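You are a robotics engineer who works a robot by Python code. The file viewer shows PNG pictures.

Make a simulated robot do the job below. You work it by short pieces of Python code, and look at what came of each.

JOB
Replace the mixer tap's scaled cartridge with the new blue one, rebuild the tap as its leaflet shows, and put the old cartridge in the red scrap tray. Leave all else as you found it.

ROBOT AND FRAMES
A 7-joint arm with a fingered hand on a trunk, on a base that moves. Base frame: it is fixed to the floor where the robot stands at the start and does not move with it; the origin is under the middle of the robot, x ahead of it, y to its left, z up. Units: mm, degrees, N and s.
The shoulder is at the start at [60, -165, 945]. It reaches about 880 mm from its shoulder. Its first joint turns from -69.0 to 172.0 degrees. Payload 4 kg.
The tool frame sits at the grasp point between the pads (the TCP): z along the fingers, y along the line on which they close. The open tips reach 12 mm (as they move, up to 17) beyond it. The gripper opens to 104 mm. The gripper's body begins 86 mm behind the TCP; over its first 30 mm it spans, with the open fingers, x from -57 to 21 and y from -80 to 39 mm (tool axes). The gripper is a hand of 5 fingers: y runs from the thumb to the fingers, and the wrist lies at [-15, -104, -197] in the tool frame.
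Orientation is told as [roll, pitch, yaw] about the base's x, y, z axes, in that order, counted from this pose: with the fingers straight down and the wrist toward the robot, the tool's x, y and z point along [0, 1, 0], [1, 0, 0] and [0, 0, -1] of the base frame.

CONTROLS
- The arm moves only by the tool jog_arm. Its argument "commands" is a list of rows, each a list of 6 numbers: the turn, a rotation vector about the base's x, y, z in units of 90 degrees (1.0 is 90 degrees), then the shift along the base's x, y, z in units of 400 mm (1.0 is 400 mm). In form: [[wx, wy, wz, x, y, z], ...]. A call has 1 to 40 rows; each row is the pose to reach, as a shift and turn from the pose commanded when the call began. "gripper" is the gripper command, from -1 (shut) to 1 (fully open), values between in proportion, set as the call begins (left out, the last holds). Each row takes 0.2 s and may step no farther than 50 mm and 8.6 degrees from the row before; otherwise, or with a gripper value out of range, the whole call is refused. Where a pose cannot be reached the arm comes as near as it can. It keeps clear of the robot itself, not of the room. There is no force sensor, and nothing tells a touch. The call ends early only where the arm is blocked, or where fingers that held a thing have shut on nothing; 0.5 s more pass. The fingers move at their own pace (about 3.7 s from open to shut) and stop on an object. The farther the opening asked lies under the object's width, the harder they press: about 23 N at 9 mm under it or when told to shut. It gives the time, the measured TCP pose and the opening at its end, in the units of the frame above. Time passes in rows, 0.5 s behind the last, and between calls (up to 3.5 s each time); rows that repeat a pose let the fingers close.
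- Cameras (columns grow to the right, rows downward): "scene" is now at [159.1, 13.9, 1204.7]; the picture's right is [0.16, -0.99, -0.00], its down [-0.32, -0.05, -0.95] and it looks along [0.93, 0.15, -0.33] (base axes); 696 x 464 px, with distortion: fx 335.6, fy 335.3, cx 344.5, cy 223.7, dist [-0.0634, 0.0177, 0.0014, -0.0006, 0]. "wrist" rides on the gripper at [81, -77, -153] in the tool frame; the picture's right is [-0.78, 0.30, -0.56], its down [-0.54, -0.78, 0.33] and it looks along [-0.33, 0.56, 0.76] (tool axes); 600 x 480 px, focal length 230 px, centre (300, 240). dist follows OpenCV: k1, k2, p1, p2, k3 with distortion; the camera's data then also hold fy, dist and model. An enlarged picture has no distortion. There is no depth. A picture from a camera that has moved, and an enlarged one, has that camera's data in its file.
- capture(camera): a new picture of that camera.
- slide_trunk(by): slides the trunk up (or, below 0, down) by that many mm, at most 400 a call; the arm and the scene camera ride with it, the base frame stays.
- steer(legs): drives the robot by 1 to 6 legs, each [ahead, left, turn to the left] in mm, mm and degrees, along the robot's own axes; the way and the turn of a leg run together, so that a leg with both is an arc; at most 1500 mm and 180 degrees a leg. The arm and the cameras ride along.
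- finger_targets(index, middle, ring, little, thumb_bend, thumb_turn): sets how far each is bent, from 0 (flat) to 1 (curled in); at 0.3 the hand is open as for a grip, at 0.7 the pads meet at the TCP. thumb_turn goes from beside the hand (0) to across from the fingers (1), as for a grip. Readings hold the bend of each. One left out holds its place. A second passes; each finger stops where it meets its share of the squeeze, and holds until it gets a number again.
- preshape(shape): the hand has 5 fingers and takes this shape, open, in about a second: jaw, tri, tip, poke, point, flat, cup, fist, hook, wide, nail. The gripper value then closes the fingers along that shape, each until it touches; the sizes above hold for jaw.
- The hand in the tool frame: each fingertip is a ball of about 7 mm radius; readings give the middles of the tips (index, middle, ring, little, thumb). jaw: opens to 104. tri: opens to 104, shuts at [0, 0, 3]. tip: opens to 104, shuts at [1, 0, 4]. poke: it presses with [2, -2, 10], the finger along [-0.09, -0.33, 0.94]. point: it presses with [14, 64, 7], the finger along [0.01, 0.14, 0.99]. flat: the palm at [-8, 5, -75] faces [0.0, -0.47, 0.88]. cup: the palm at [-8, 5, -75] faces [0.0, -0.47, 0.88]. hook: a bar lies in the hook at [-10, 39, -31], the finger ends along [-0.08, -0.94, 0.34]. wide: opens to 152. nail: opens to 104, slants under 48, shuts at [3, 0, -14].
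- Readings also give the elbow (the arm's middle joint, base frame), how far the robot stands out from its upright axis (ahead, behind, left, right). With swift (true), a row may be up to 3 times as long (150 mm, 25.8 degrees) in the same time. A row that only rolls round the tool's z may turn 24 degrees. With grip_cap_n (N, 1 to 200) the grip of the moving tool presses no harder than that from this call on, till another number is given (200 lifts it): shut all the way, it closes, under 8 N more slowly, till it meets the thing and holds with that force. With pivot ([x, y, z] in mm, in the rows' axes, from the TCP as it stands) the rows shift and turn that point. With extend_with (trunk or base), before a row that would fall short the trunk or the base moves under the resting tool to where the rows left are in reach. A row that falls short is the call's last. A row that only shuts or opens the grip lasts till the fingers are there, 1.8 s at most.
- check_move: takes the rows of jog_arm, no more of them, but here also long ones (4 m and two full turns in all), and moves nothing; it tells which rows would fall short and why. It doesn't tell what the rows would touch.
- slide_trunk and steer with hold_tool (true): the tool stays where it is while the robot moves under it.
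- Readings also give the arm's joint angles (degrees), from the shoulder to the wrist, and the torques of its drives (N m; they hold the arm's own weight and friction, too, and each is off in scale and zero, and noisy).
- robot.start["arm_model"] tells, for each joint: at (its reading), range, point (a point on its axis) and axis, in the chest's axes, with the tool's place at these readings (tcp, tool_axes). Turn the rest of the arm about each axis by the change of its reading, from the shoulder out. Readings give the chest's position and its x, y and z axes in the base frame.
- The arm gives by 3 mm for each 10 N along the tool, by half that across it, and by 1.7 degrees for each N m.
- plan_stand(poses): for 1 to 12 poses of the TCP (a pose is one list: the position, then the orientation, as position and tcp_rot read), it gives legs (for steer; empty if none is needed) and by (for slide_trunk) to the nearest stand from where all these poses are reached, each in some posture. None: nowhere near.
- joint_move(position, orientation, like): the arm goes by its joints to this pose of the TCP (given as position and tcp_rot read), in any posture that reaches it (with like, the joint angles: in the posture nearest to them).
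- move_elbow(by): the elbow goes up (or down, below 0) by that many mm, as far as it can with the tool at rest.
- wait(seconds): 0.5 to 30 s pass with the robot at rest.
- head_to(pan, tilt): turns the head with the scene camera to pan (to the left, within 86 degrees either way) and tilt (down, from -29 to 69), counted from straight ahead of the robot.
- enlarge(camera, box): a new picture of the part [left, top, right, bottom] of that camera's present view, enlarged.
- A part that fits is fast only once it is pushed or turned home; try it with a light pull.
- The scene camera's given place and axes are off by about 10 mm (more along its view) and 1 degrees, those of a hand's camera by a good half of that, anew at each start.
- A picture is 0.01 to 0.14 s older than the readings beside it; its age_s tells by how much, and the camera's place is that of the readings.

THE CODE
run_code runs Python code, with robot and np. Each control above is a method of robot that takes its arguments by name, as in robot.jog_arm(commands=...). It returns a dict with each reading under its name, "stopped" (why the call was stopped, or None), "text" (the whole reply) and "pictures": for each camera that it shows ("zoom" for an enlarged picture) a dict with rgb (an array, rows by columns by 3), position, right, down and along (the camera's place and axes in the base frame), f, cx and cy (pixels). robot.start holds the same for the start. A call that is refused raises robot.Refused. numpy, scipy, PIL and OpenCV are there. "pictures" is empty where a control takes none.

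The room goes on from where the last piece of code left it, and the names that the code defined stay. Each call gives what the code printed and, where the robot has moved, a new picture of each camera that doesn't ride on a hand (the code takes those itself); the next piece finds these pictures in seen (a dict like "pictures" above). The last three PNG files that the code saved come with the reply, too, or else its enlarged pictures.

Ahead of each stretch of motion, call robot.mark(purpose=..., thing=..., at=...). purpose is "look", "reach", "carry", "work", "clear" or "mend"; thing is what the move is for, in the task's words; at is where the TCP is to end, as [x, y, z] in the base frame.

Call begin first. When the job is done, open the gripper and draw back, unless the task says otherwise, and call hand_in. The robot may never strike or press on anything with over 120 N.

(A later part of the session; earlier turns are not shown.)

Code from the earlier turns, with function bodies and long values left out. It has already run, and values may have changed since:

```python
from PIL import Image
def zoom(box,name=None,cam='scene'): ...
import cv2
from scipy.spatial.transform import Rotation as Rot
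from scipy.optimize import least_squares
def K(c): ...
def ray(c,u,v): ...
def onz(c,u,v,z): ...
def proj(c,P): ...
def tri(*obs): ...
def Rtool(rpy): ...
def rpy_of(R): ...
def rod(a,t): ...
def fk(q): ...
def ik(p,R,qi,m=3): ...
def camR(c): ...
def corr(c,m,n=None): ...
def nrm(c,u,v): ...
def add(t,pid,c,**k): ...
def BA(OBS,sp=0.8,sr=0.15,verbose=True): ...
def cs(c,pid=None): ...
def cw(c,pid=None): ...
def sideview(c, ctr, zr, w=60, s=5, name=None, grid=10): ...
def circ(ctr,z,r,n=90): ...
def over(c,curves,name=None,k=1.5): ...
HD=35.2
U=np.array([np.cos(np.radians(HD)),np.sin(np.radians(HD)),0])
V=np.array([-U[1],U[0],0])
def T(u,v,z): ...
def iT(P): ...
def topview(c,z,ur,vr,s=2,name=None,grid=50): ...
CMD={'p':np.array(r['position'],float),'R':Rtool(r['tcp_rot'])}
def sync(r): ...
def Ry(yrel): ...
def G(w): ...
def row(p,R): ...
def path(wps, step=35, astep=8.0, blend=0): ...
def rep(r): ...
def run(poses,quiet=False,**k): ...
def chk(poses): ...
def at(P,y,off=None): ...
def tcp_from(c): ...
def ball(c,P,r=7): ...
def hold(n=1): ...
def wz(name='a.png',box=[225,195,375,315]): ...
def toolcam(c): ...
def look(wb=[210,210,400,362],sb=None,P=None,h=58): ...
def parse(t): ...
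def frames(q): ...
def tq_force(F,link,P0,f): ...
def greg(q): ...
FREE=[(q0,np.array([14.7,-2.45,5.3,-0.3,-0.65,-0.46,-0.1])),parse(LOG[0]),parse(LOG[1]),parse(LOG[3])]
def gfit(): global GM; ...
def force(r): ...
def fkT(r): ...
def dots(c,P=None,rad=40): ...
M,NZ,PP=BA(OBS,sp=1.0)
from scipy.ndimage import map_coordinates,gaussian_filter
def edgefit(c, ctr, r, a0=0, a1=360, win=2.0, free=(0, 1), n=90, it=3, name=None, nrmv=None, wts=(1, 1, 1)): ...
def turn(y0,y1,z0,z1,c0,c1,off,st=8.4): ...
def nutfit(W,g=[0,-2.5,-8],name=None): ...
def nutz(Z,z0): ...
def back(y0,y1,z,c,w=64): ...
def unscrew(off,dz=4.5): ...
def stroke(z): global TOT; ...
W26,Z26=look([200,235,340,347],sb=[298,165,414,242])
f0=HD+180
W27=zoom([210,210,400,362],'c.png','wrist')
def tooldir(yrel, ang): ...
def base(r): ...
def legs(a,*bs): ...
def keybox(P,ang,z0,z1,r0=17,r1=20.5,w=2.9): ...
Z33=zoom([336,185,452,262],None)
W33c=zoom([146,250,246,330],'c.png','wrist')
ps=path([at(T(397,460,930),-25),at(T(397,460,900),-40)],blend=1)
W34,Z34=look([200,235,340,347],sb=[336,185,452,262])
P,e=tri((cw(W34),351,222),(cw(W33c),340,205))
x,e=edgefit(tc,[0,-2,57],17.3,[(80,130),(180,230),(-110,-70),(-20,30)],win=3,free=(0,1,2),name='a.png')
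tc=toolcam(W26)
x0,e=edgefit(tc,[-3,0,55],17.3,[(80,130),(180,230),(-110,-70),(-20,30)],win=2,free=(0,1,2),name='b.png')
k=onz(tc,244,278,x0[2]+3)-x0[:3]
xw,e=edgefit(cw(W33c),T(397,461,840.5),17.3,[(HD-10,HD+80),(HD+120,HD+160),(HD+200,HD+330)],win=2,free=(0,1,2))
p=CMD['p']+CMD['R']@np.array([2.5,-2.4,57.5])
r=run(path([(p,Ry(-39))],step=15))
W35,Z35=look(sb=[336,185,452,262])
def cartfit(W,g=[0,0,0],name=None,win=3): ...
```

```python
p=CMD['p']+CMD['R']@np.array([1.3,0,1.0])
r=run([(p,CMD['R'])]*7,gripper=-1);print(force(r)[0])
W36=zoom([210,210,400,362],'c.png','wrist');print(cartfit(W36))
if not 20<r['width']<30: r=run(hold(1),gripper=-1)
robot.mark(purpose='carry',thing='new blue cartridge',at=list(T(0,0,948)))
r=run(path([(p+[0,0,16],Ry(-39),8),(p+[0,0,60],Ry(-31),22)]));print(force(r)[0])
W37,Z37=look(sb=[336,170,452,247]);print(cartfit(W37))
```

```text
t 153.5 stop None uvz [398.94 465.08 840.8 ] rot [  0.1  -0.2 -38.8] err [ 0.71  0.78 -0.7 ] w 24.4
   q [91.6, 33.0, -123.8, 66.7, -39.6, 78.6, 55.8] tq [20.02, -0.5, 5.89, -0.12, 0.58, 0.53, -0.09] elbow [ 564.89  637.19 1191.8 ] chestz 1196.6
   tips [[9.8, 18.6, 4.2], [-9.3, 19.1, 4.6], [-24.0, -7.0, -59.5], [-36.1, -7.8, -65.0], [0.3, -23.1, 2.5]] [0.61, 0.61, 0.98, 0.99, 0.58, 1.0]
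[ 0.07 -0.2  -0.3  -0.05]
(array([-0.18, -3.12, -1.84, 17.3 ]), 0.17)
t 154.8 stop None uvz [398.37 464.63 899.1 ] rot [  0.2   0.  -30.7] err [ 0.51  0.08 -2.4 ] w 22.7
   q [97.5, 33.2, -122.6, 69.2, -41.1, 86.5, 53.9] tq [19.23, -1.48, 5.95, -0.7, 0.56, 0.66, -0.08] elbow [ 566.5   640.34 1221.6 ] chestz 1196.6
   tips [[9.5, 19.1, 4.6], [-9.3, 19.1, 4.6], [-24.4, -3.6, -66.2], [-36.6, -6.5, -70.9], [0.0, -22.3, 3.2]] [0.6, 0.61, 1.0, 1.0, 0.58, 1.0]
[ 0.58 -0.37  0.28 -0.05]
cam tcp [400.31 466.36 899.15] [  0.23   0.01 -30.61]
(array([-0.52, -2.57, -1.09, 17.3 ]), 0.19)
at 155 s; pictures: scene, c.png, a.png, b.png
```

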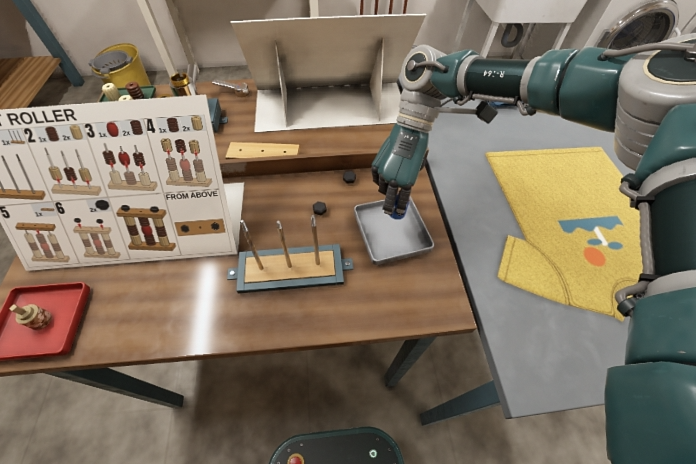

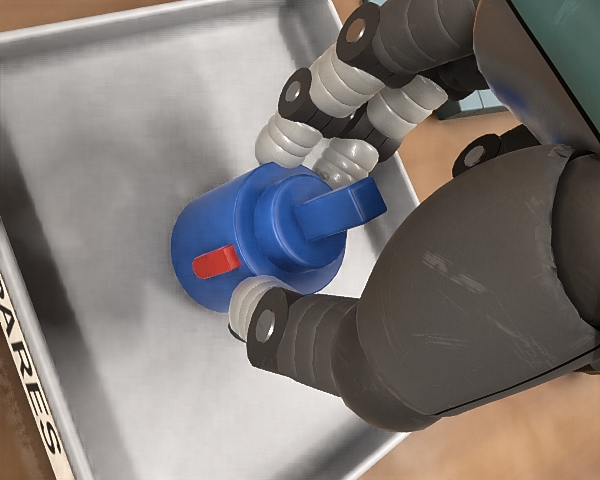

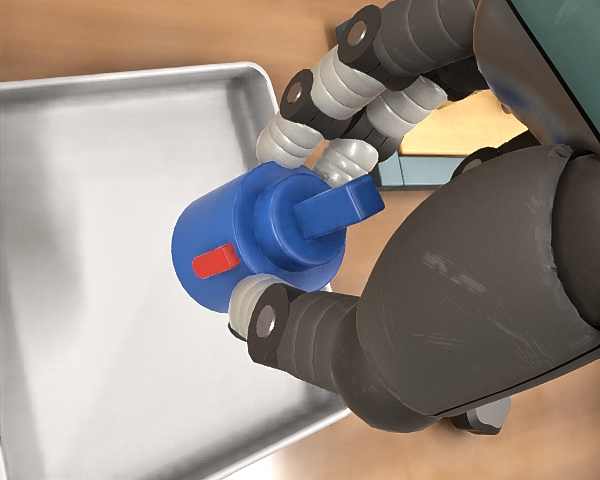

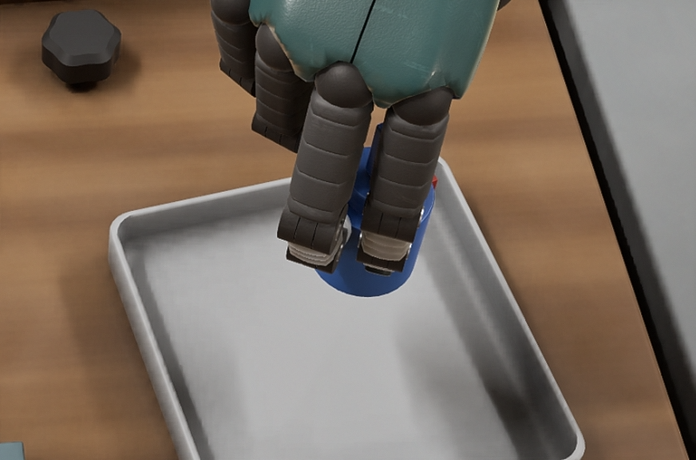

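```python
ps=path([at(T(440,420,1150),100)]);chk(ps)
r=run(ps)
L=legs(base(r),(960,-310,180),(600,-680,90),(-170,-690,90),(-540,-310,1),(-505,55,1));print(L)
r=robot.steer(legs=L);print(r['text']);sync(r);print(base(r),iT(CMD['p']))
W38=zoom([210,210,400,362],'a.png','wrist');print(cartfit(W38))
```

```text
every row is in reach
fingertips at the last pose, as now bent (base frame): [[914.0, 853.0, 1146.0], [927.0, 865.0, 1147.0], [955.0, 861.0, 1217.0], [965.0, 868.0, 1222.0], [950.0, 830.0, 1148.0]]
t 158.7 stop None uvz [ 439.33  419.82 1150.1 ] rot [-0.2 -0.1 99.9] err [-0.09 -0.18  0.1 ] w 22.5
   q [135.3, 24.2, -119.8, 103.2, -73.1, 106.1, -37.0] tq [15.33, -1.28, 5.51, -2.99, -0.51, 0.81, -0.05] elbow [ 628.75  589.45 1410.9 ] chestz 1196.7
   tips [[9.5, 19.1, 4.6], [-9.3, 19.1, 4.6], [-24.4, -3.6, -66.2], [-36.6, -6.5, -70.9], [-0.4, -22.8, 2.8]] [0.6, 0.61, 1.0, 1.0, 0.58, 1.0]
[[-33.05392050290439, 612.8148480373663, -0.5], [-7.85398163397453, 573.3406592801373, -90.0], [-10.000000000000048, 770.0, 0.0], [12.96327620412335, 587.5634472797311, -89.0], [41.36479768008218, 364.3335745067779, 0.0]]
time_s: 176.1
position: [829.6, 229.0, 1152.6]
tcp_rot: [-0.1, -0.1, -46.2]
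width: 22.2
shape: tri
bend: [0.61, 0.61, 1.0, 1.0, 0.58, 1.0]
fingertips: [[9.9, 18.5, 4.0], [-8.2, 18.9, 4.9], [-24.4, -3.6, -66.2], [-36.6, -6.5, -70.9], [-0.4, -22.8, 2.8]]
joint angles: [135.4, 24.2, -119.8, 103.2, -73.0, 106.2, -36.8]
joint torques: [15.19, -0.3, 5.24, -2.58, -0.65, 0.71, -0.1]
elbow: [768.7, -19.8, 1414.2]
trunk travel left (down, up): [-691.0, 219.0]
robot x, y, heading: [365.9, 53.2, 34.6]
stands out: [512.0, 240.0, 240.0, 363.0]
chest position: [369.2, 54.8, 1195.1]
chest axes: [[0.8246, 0.5657, -0.0025], [-0.5657, 0.8246, 0.0015], [0.003, 0.0002, 1.0]]
head pan, tilt: [-6.0, 54.9]
cut short: leg 2, 4
[-480.16   99.47   -0.6 ] [   0.08  -24.17 1152.6 ]
(array([-1.46, -2.19,  0.84, 17.3 ]), 0.07)
at 176 s; pictures: scene, a.png
```

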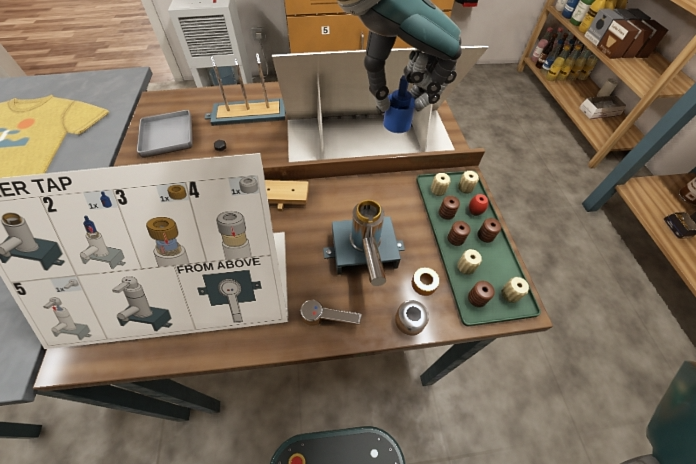

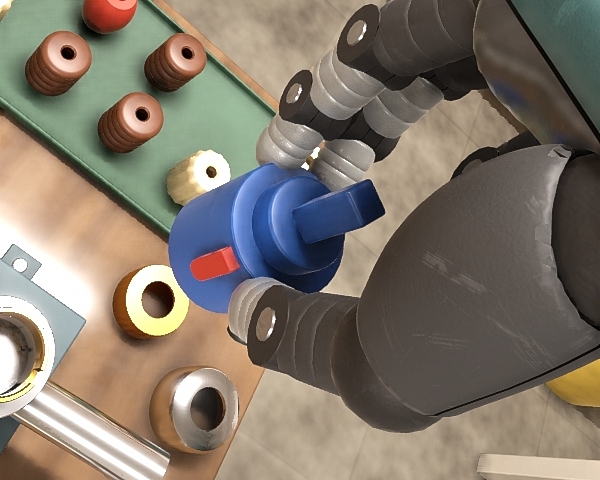

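```python
Z38=zoom([280,170,454,286],'a.png');c=cs(Z38)
b,e=edgefit(c,T(0,0,924),27.1,[(f0-110,f0-15),(f0+15,f0+110)],win=4,free=(0,1),name='b.png');print('body',iT(b[:3]),e)
print(proj(c,PP['Ls']),proj(c,PP['Rs']))
ps=path([at(T(0,-2,1030),34),at(T(1,0,996),42)+(18,)],blend=1)
chk(ps+[at(T(0,0,945),42),at(T(0,0,945),50),at(T(0,0,945),55),at(T(0,0,945),60)])
```

```text
body [ -0.32   0.17 924.  ] 0.17
[[195.43 322.74]] [[474.02 295.36]]
would fall short: row 21 (row 21: joint 7 at its end (1 is at the shoulder); short by 3.0 mm and 6.0 degrees; another posture of the arm reaches the last pose; with extend_with the robot looks for a place from which the rows are in reach)
fingertips at the last pose, as now bent (base frame): [[804.0, 265.0, 939.0], [821.0, 268.0, 939.0], [840.0, 247.0, 1009.0], [852.0, 246.0, 1014.0], [817.0, 225.0, 940.0]]
at 176 s; pictures: scene, a.png, b.png
```

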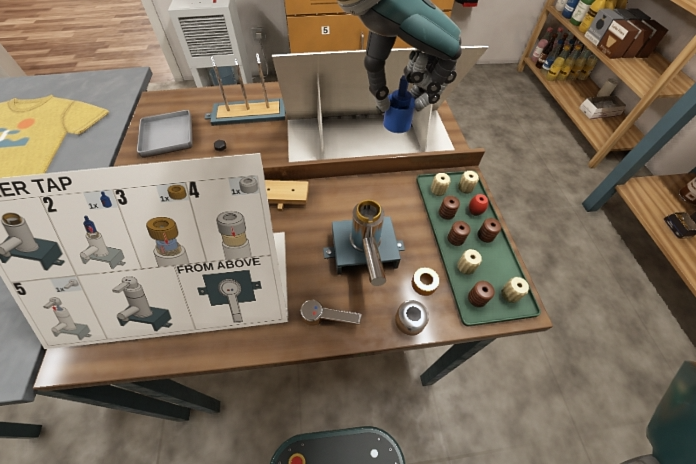

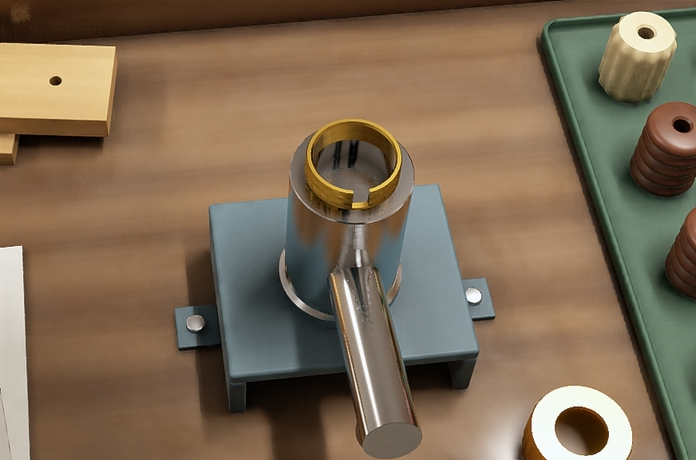

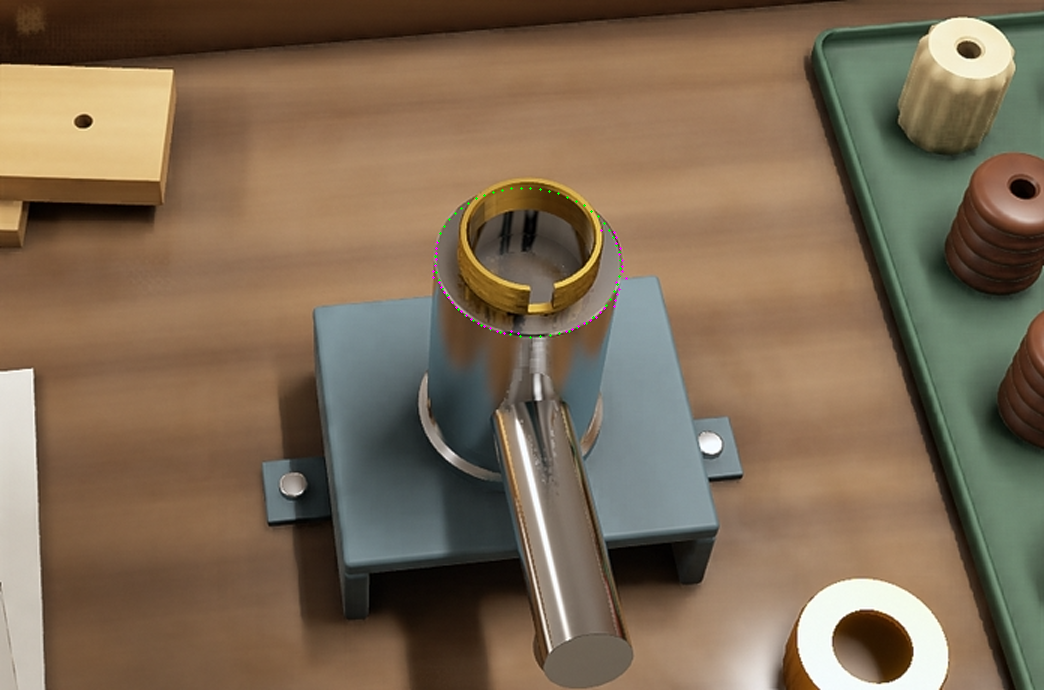

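```python
CO=[-1,-2.5,0]
ps=path([at(T(0,-2,1030),34,CO),at(T(0,-1,992),42,CO)+(14,)],blend=1)
r=run(ps);print(force(r)[0]);FREE.append(parse(r['text']));gfit()
SB=[310,170,426,247]
W39,Z39=look(sb=SB);print(cartfit(W39))
W39z=zoom([230,240,340,328],'c.png','wrist')
```

```text
t 180.2 stop None uvz [  2.36   0.05 989.5 ] rot [ 0.2  0.  41.8] err [ 1.74 -0.44 -2.5 ] w 21.9
   q [117.7, 54.8, -124.7, 122.4, -100.9, 38.3, -150.0] tq [14.52, -3.51, 7.28, 0.22, -0.41, -0.58, -0.05] elbow [-233.08 -333.53 1281.3 ] chestz 1196.8
   tips [[10.1, 18.3, 4.5], [-8.2, 18.9, 4.9], [-24.4, -3.6, -66.2], [-36.6, -6.5, -70.9], [-0.4, -22.8, 2.8]] [0.61, 0.61, 1.0, 1.0, 0.58, 1.0]
[ 1.06  0.25 -1.47 -0.01]
cam tcp [  1.28   2.18 987.82] [ 0.24  0.17 41.9 ]
(array([-1.38, -2.05,  1.37, 17.3 ]), 0.16)
at 180 s; pictures: scene, a.png, b.png, c.png
```

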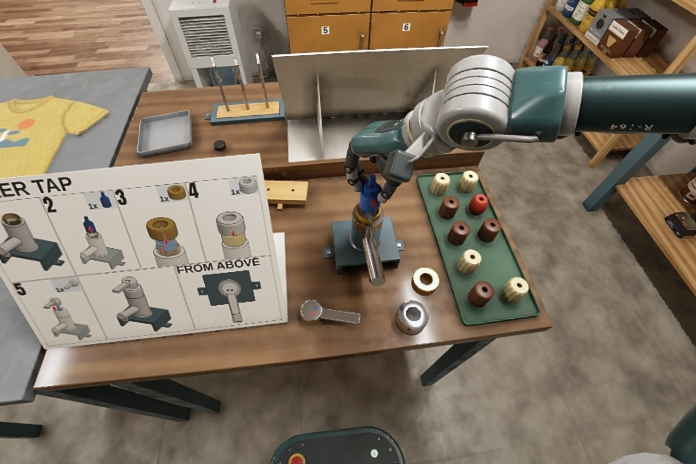

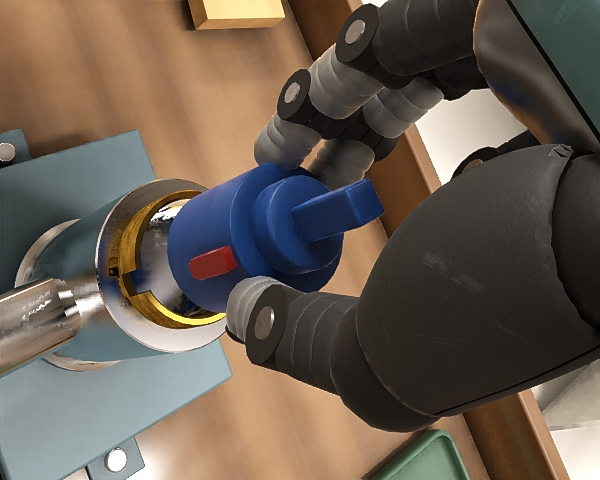

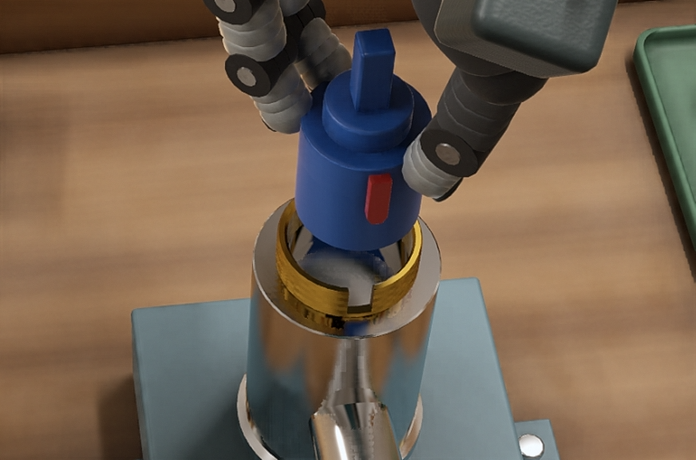

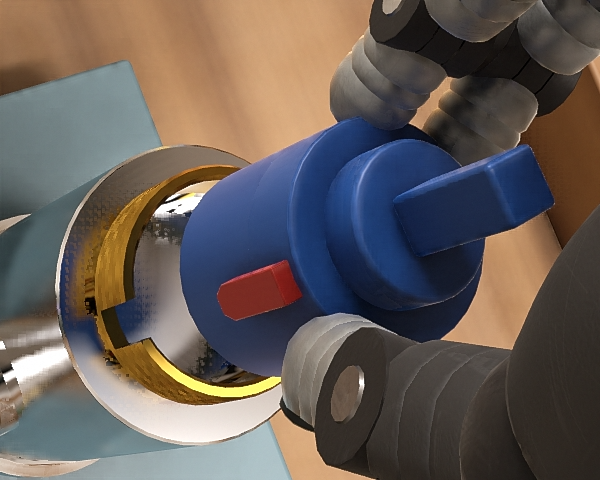

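```python
from scipy.spatial import ConvexHull
def sdist(hull,pts):
    A=hull;B=np.roll(hull,-1,0);E=B-A;L=(E**2).sum(1)
    D=pts[:,None,:]-A[None];t=np.clip((D*E).sum(2)/L,0,1);d=np.linalg.norm(D-t[...,None]*E,axis=2).min(1)
    ins=((E[None,:,0]*D[...,1]-E[None,:,1]*D[...,0])>0).all(1);return np.where(ins,-d,d)
def hullp(c,P):
    uv=proj(c,P);return uv[ConvexHull(uv).vertices]
def cartparts(d):
    r_,h,hs,a=d  # local frame: z down, origin at body's top centre, x toward the key
    body=np.vstack([circ([0,0],0,r_-.5,72)[:-1],circ([0,0],.6,r_,72)[:-1],circ([0,0],h-.6,r_,72)[:-1],circ([0,0],h,r_-.5,72)[:-1]])
    sh=np.vstack([circ([0,0],0,11.5,48)[:-1],circ([0,0],-7.6,11.4,48)[:-1]])
    sq=[(sx*(a-p),sy*(a-q)) for sx in(1,-1) for sy in(1,-1) for p,q in((0,.5),(.5,0))]
    st=np.array([(x,y,z) for x,y in sq for z in(-5,-hs+.4)]+[(x*.9,y*.9,-hs) for x,y in sq])
    return body,sh,st
def bluecontour(c):
    im=gaussian_filter(c['rgb'].astype(float),(0.6,0.6,0));s=(im[...,2]-im[...,0]);q=s/(im.sum(2)+20)
    red=(im[...,0]>1.8*im[...,1])&(im[...,0]>1.6*im[...,2])&(im[...,2]>.6*im[...,1])
    m=((q>0.13)|red).astype(np.uint8);m=cv2.morphologyEx(m,cv2.MORPH_OPEN,np.ones((5,5),np.uint8))
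    cn=max(cv2.findContours(m,cv2.RETR_EXTERNAL,cv2.CHAIN_APPROX_NONE)[0],key=cv2.contourArea)[:,0].astype(float)
    tg=np.roll(cn,-4,0)-np.roll(cn,4,0);tg/=np.linalg.norm(tg,axis=1)[:,None]+1e-9;nr=np.c_[-tg[:,1],tg[:,0]]
    out=[];ss=np.linspace(-3.5,3.5,29)
    for p,n in zip(cn[::3],nr[::3]):
        uv=p+np.outer(ss,n);g=np.abs(np.gradient(map_coordinates(s,[uv[:,1],uv[:,0]],order=1)))**3;out.append(p+n*(g@ss)/(g.sum()+1e-9))
    return np.array(out)
def posefit(views,x0,d0,fp=range(6),fd=(),name=None,parts=cartparts):
    x=np.r_[x0,d0].astype(float);fr=list(fp)+[6+i for i in fd]
    def mk(x):
        R=Rot.from_rotvec(np.radians([x[3],x[4],0]))*Rot.from_euler('z',x[5],degrees=True);return [R.apply(P)+x[:3] for P in parts(x[6:])]
    def f(y):
        xx=x.copy();xx[fr]=y;PS=mk(xx)
        return np.concatenate([np.min([sdist(hullp(c,P),pts) for P in PS],0) for c,pts in views])
    for sc in (3,1,0.5):
        s=least_squares(f,x[fr],loss='cauchy',f_scale=sc,diff_step=None,x_scale=1.0);x[fr]=s.x
    if name:
        c,pts=views[0];im=cv2.resize(c['rgb'],None,fx=1.5,fy=1.5,interpolation=cv2.INTER_CUBIC)
        for P in mk(x): cv2.polylines(im,[np.round(((hullp(c,P)+.5)*1.5-.5)*16).astype(np.int32)],True,(0,255,0),1,cv2.LINE_AA,4)
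        Image.fromarray(im).save(name)
    sd=np.sqrt(np.diag(np.linalg.pinv(s.jac.T@s.jac)))
    return x,round(float(np.median(abs(s.fun))),2),sd
v35=(toolcam(W35),bluecontour(W35));v34=(toolcam(W34),bluecontour(W34))
xa=posefit([v35],[1,0,0,0,0,-49],[17.5,38,30,4.5],fp=(0,1,2,5),fd=(1,2,3),name='a.png');print(xa)
xb=posefit([v34],[1,-3,58,0,0,-49],[17.5,38,30,4.5],fp=(0,1,2,5),fd=(1,2,3));print(xb)
DC=(xa[0][6:]+xb[0][6:])/2
print(posefit([v35],xa[0][:6],DC))
for W,n in ((W36,None),(W37,None),(W39,None),(W39z,'b.png')):
    print(posefit([(toolcam(W),bluecontour(W))],[-1,-2.5,0,0,0,-49],DC,name=n))
tc=toolcam(W39z)
print('body',edgefit(tc,[0,-2,64],27.05,[(-175,-60),(-35,75)],win=3,free=(0,1,2),name='c.png'))
print('body26',edgefit(toolcam(W26),[-3,-1,78],27.05,[(-175,-60),(-35,75)],win=3,free=(0,1,2)))
```

```text
(array([ -0.29,   1.17,   2.18,   0.  ,   0.  , -49.92,  17.5 ,  36.59,  30.06,   4.29]), 0.2, array([0.31, 0.33, 0.49, 1.52, 0.46, 0.19, 0.09]))
(array([ -0.32,  -0.94,  62.99,   0.  ,   0.  , -50.11,  17.5 ,  38.54,  29.68,   4.47]), 1.19, array([0.57, 0.56, 1.26, 1.6 , 0.93, 0.26, 0.09]))
(array([ -0.9 ,   1.83,   3.05,   0.03,  -0.  , -49.12,  17.5 ,  37.56,  29.87,   4.38]), 0.29, array([0.27, 0.28, 0.47, 0.19, 0.22, 1.02]))
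(array([ -2.82,  -0.45,   2.1 ,   0.52,  -0.49, -49.51,  17.5 ,  37.56,  29.87,   4.38]), 0.42, array([0.32, 0.3 , 0.54, 0.21, 0.24, 1.15]))
(array([ -2.77,  -0.24,   2.29,   0.94,  -1.43, -50.54,  17.5 ,  37.56,  29.87,   4.38]), 0.29, array([0.27, 0.25, 0.44, 0.2 , 0.21, 0.97]))
(array([ -2.18,  -0.99,   2.31,   0.01,   0.08, -51.56,  17.5 ,  37.56,  29.87,   4.38]), 0.52, array([0.36, 0.34, 0.62, 0.24, 0.27, 1.23]))
(array([ -2.58,  -0.87,   2.74,   0.38,   0.13, -52.3 ,  17.5 ,  37.56,  29.87,   4.38]), 3.56, array([0.18, 0.17, 0.3 , 0.12, 0.15, 0.76]))
body (array([-0.51, -1.74, 63.23, 27.05]), 0.06)
body26 (array([-3.46, -1.36, 77.54, 27.05]), 0.07)
at 180 s; pictures: a.png, b.png, c.png
```

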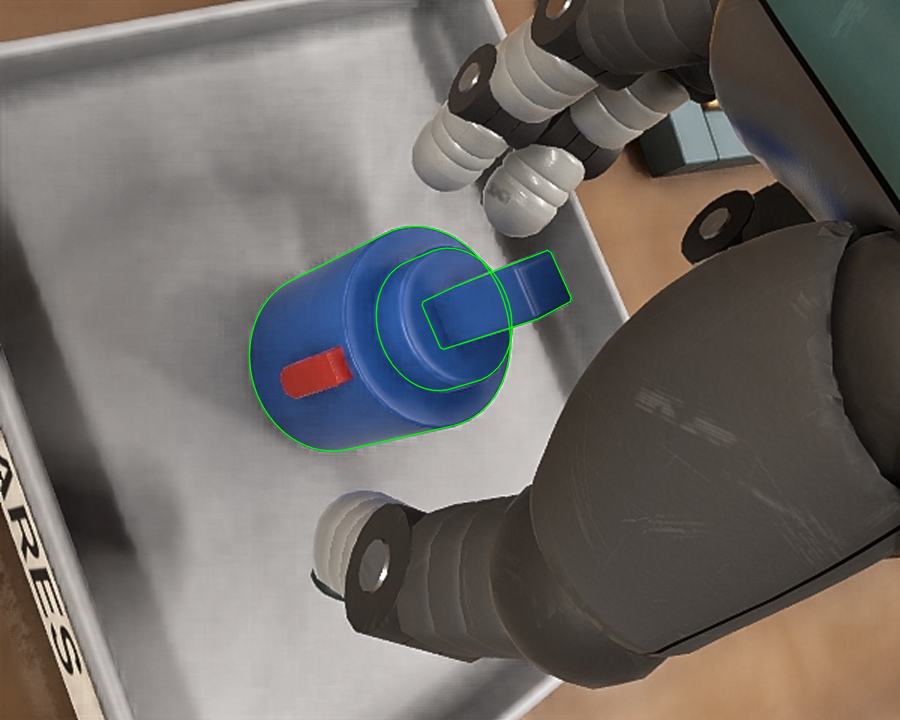

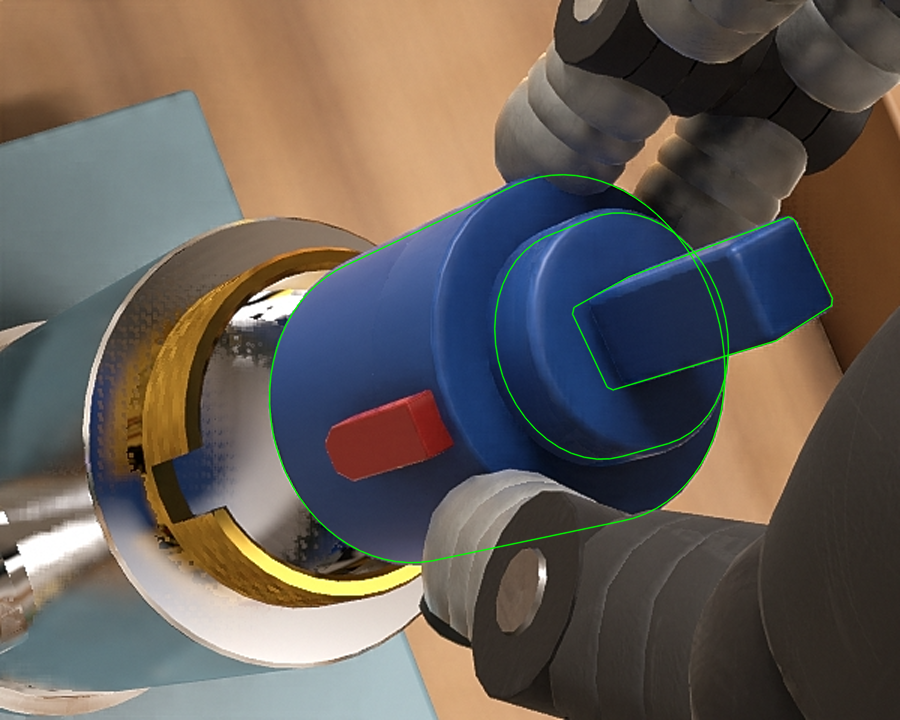

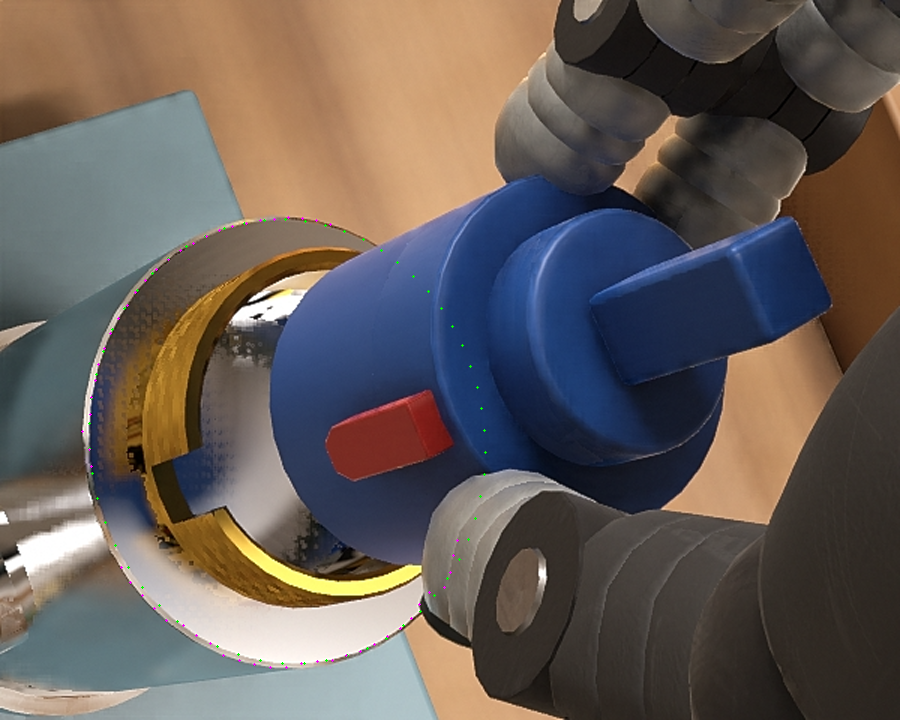

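```python
def flipcam(c,org):
    # express a camera in a frame at org with x=-U (toward the spout), y=V, z down
    B=np.stack([-U,V,[0,0,-1.]],1);d=dict(c)
    d.update(position=B.T@(c['position']-org),right=B.T@c['right'],down=B.T@c['down'],along=B.T@c['along']);return d
c=cs(Z39)
b,e=edgefit(c,T(0,0,924),27.1,[(f0-110,f0-15),(f0+15,f0+110)],win=3,free=(0,1,3));print('body',iT(b[:3]),b[3],e)
fc=flipcam(c,b[:3])
print(posefit([(fc,bluecontour(Z39))],[0,0,-62.5,0,0,0],[17.3,37,29.5,4.35],fp=(0,1,3,4,5),fd=(0,),name='a.png'))
print(posefit([(fc,bluecontour(Z39))],[0,0,-62.5,0,0,0],[17.3,37,29.5,4.35],fp=(0,1,3,5),fd=(0,1,2)))
c=cs(Z33);print(posefit([(flipcam(c,T(399,462,841)),bluecontour(Z33))],[0,0,0,0,0,80],[17.3,37,29.5,4.35],fp=(0,1,5),fd=(0,1,2)))
tc=toolcam(W39z)
print('collar in',edgefit(tc,[-0.51,-1.74,51.2],18.2,[(-130,-65),(-35,50)],win=1,free=(2,3),name='b.png'))
print('collar out',edgefit(tc,[-0.51,-1.74,51.2],20.2,[(-130,-65),(-35,50)],win=1,free=(2,3)))
for nm,pts,z,o in (('slot',[(134,298),(149,337)],51.2,[-0.51,-1.74]),('slot out',[(127,302),(141,341)],51.2,[-0.51,-1.74]),('key',[(271,269),(287,305)],3.5,[-1.3,-1.9])):
    k=np.array([onz(tc,*a,z)[:2]-o for a in pts]);print(nm,np.degrees(np.arctan2(k[:,1],k[:,0])),np.linalg.norm(k,axis=1),np.linalg.norm(k[0]-k[1]))
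```

```text
body [  0.36  -0.8  924.  ] 27.239763630940075 0.14
(array([  1.03,   0.64, -62.5 ,  -2.51,   4.33,  -3.2 ,  15.69,  37.  ,  29.5 ,   4.35]), 2.39, array([0.13, 0.07, 0.17, 0.35, 2.22, 0.09]))
(array([  0.04,   0.33, -62.5 ,  -1.26,   0.  ,  -2.83,  15.81,  41.04,  30.35,   4.35]), 2.11, array([0.23, 0.1 , 0.13, 1.89, 0.09, 0.43, 0.28]))
(array([-2.21, -2.04,  0.  ,  0.  ,  0.  , 79.13, 17.37, 35.71, 29.49,  4.35]), 0.08, array([0.13, 0.06, 2.5 , 0.05, 0.3 , 0.28]))
collar in (array([-0.51, -1.74, 50.82, 18.61]), 0.2)
collar out (array([-0.51, -1.74, 51.24, 20.34]), 0.01)
slot [-37.45 -59.03] [18.71 18.66] 6.996383840932909
slot out [-38.62 -58.31] [20.09 20.24] 6.896125150745297
key [-43.46 -58.77] [20.43 20.42] 5.442408602360185
at 180 s; pictures: a.png, b.png
```

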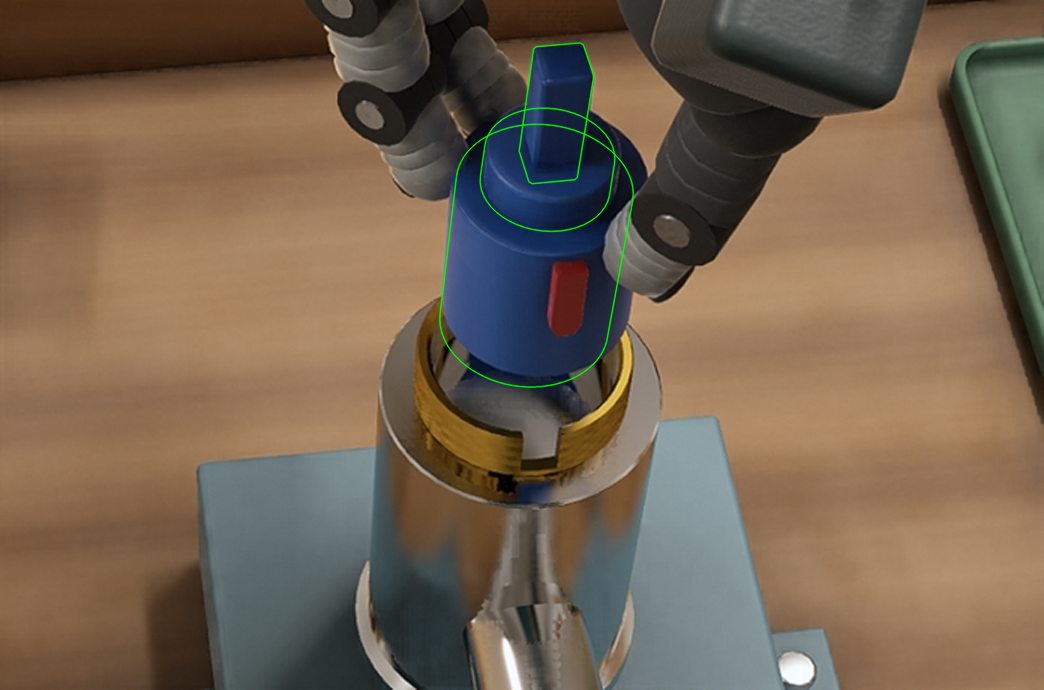

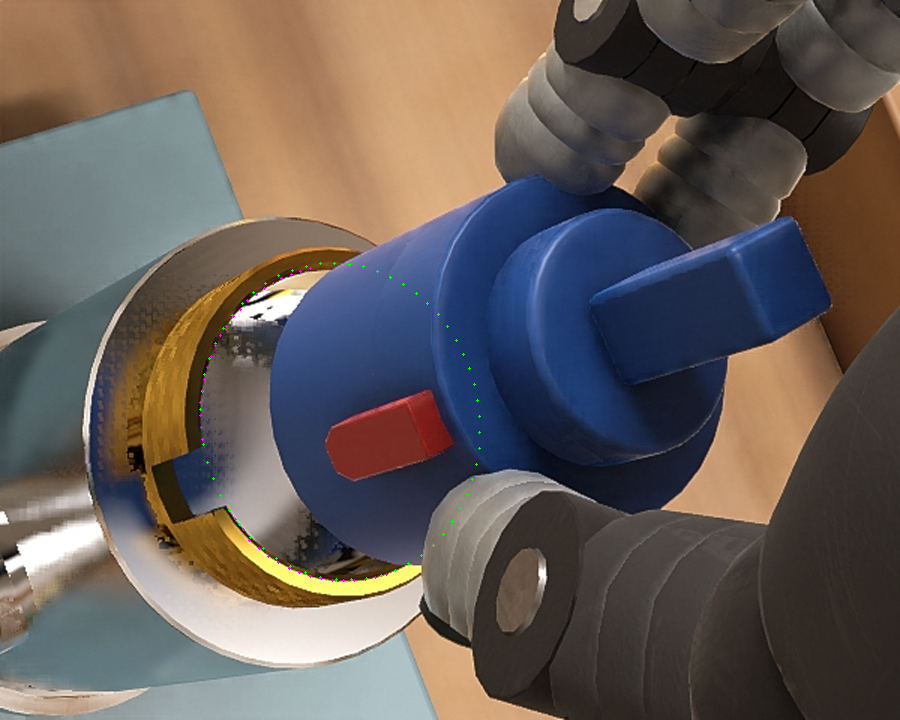

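```python
DC=np.array([17.37,35.9,29.6,4.3])
def rel(d,dyaw=0,piv=(0,0,0),tilt=(0,0)):
    # shift d (tool axes) of the pivot point, with a turn about it
    R=CMD['R'];c=CMD['p']+R@np.array(piv,float)+R@np.array([d[0],d[1],0.])+np.array([0,0,-d[2]])
    R2=Rot.from_euler('z',dyaw,degrees=True).as_matrix()@R@Rot.from_rotvec(np.radians([tilt[0],tilt[1],0])).as_matrix()
    return (c-R2@np.array(piv,float),R2)
def cartcheck(zb,name='c.png'):
    W=zoom([230,240,340,328],None,'wrist');tc=toolcam(W)
    x,e,_=posefit([(tc,bluecontour(W))],[-1.8,-1.5,1.4,0,0,-51],DC,name=name);print('cart',x[:6],e)
    b,e=edgefit(tc,[-1.5,-1.6,zb],27.05,[(-150,-60),(-35,70)],win=3,free=(0,1,2));print('body',b,e)
    return W,x,b
r=run(path([rel((1.3,-0.25,11),-2.8,(-1.8,-1.5,0))],step=4));print(force(r)[0])
W40,Z40=look(sb=SB);W40z,x,b=cartcheck(52)
```

```text
t 181.0 stop None uvz [  0.42   2.15 979.9 ] rot [ 0.2 -0.3 39.5] err [ 0.18  0.05 -1.1 ] w 21.9
   q [116.1, 54.5, -124.7, 123.5, -107.1, 38.6, -142.8] tq [13.86, -3.45, 7.63, 0.38, -0.48, -0.56, -0.06] elbow [-230.34 -333.99 1279.9 ] chestz 1196.8
   tips [[10.1, 18.3, 4.5], [-8.2, 18.9, 4.9], [-24.4, -3.6, -66.2], [-36.6, -6.5, -70.9], [-0.4, -22.8, 2.8]] [0.61, 0.61, 1.0, 1.0, 0.58, 1.0]
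[ 0.37  0.02 -0.77 -0.03]
cam tcp [  0.2    3.5  978.09] [ 0.18 -0.18 39.38]
cart [ -0.72  -2.58  -0.23   0.32   0.13 -51.95] 5.63
body [-4.29 -2.42 54.15 27.05] 0.07
at 181 s; pictures: scene, a.png, b.png, c.png
```

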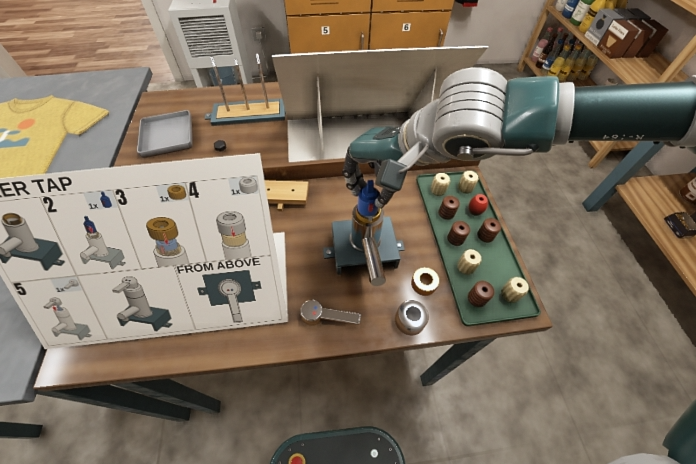

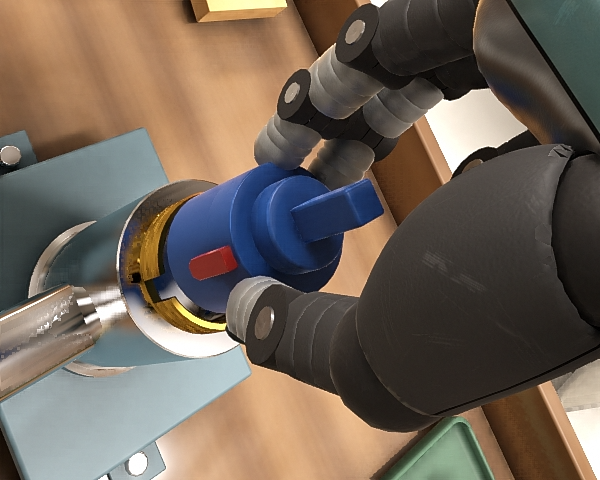

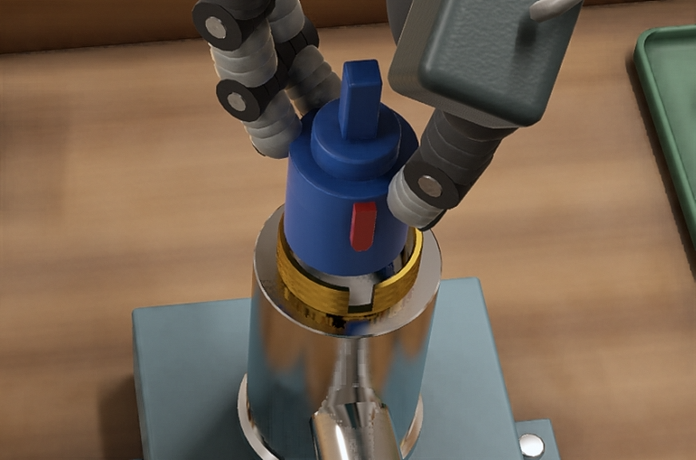

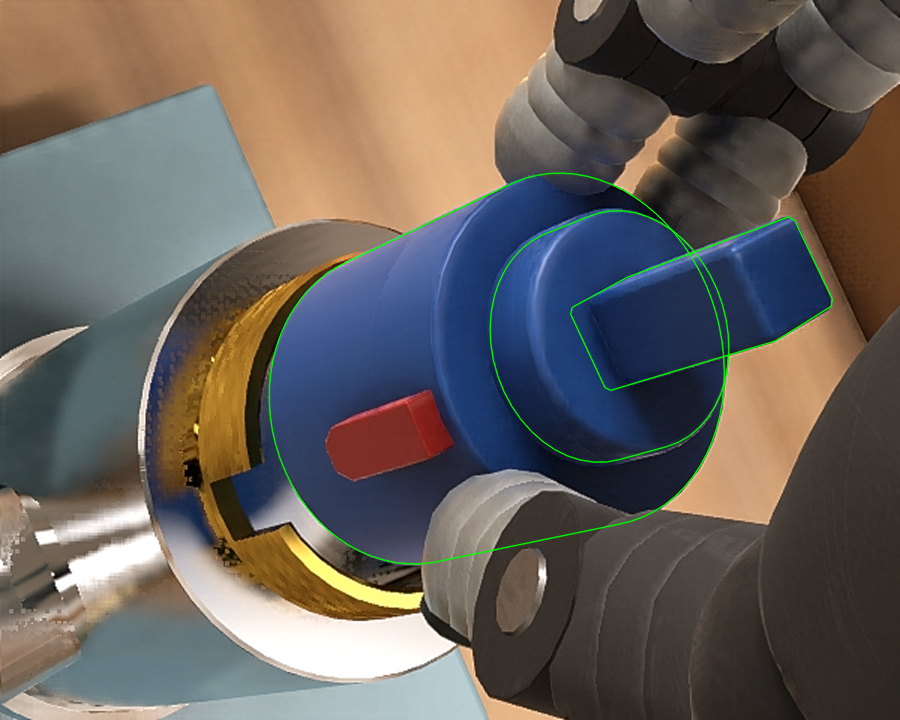

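```python
r=run(path([rel((-2.5,-0.6,2.0),0)],step=2));print(force(r)[0])
W41,Z41=look(sb=SB);W41z,x,b=cartcheck(52)
```

```text
t 181.9 stop None uvz [  0.81   0.28 976.  ] rot [ 0.2 -0.3 39.5] err [-0.67 -0.   -3.  ] w 21.9
   q [115.8, 54.7, -124.8, 123.3, -107.3, 38.3, -143.1] tq [14.28, -2.95, 7.18, 0.19, -0.28, -0.54, -0.11] elbow [-231.44 -335.55 1276.3 ] chestz 1196.8
   tips [[10.1, 18.3, 4.5], [-8.2, 18.9, 4.9], [-24.4, -3.6, -66.2], [-36.6, -6.5, -70.9], [-0.4, -22.8, 2.8]] [0.61, 0.61, 1.0, 1.0, 0.58, 1.0]
[ 1.42 -0.01 -1.38 -0.02]
cam tcp [  0.19   1.99 977.04] [ 0.09 -0.28 39.3 ]
cart [ -0.83  -2.54  -0.08   0.41   0.2  -51.19] 7.53
body [-1.37 -2.29 50.62 27.05] 0.08
at 182 s; pictures: scene, a.png, b.png, c.png
```

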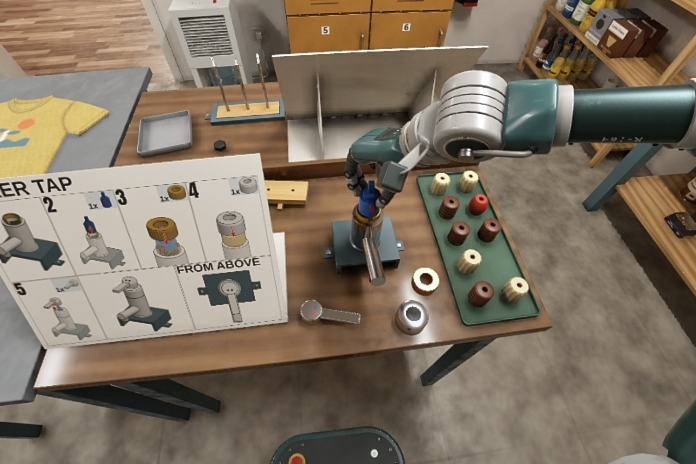

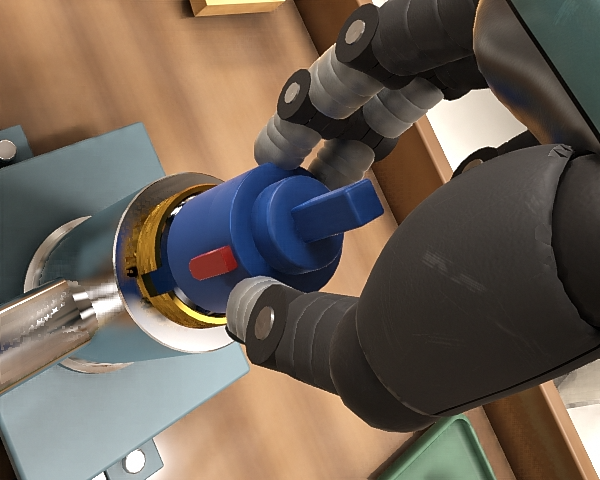

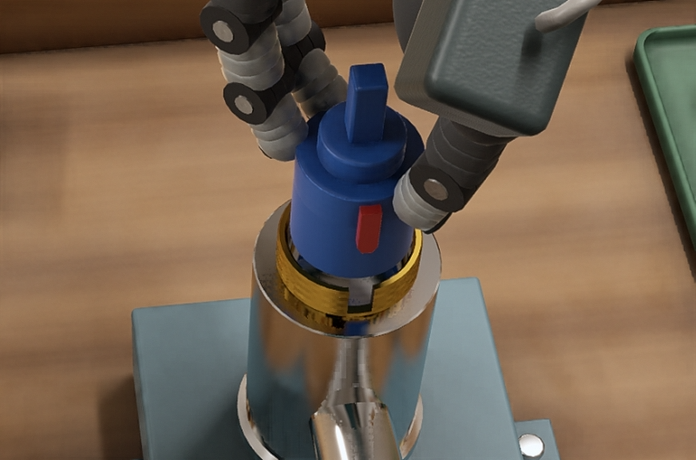

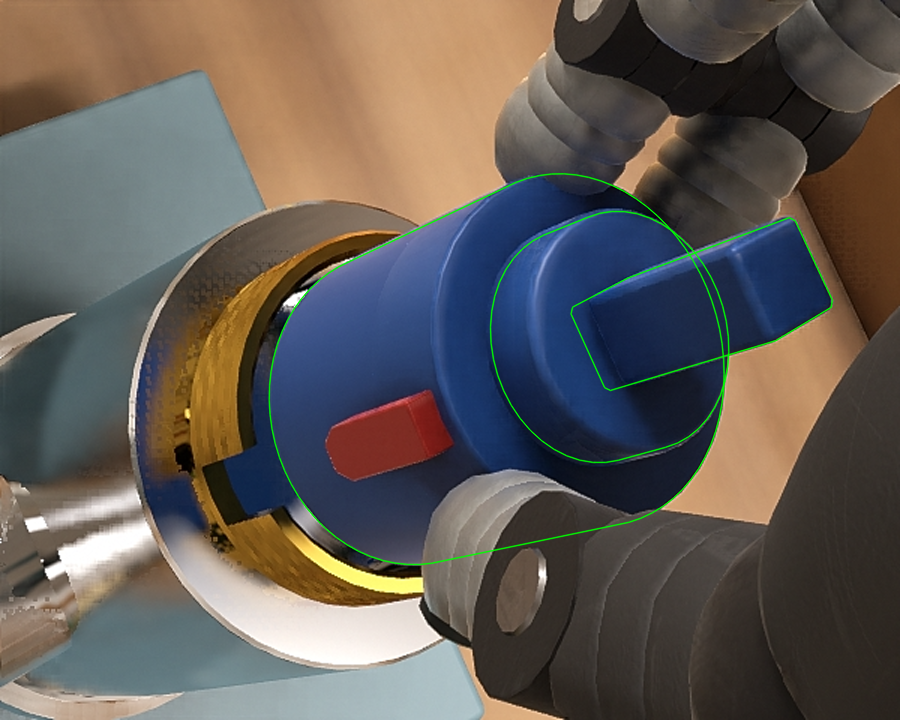

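```python
r=run(path([rel((0,0,14),0)],step=2.8));print(force(r)[0])
W42,Z42=look(sb=SB);W42z,x,b=cartcheck(37)
```

```text
t 183.2 stop None uvz [  0.84   0.14 964.3 ] rot [ 0.2 -0.3 39.5] err [-0.57 -0.1  -0.7 ] w 21.9
   q [113.8, 54.5, -125.0, 123.0, -110.3, 37.5, -141.7] tq [13.38, -3.4, 7.18, 0.5, -0.39, -0.57, -0.02] elbow [-229.38 -334.19 1267.7 ] chestz 1196.8
   tips [[10.1, 18.3, 4.5], [-8.2, 18.9, 4.9], [-24.4, -3.6, -66.2], [-36.6, -6.5, -70.9], [1.5, -22.9, 3.5]] [0.61, 0.61, 1.0, 1.0, 0.58, 1.0]
[-0.58 -0.42  1.03  0.04]
cam tcp [ -0.73   1.17 963.35] [ 0.09 -0.22 39.34]
cart [-10.27   6.89  14.84   0.79   2.96 -55.53] 6.65
body [-1.25 -2.35 37.93 27.05] 0.07
at 183 s; pictures: scene, a.png, b.png, c.png
```

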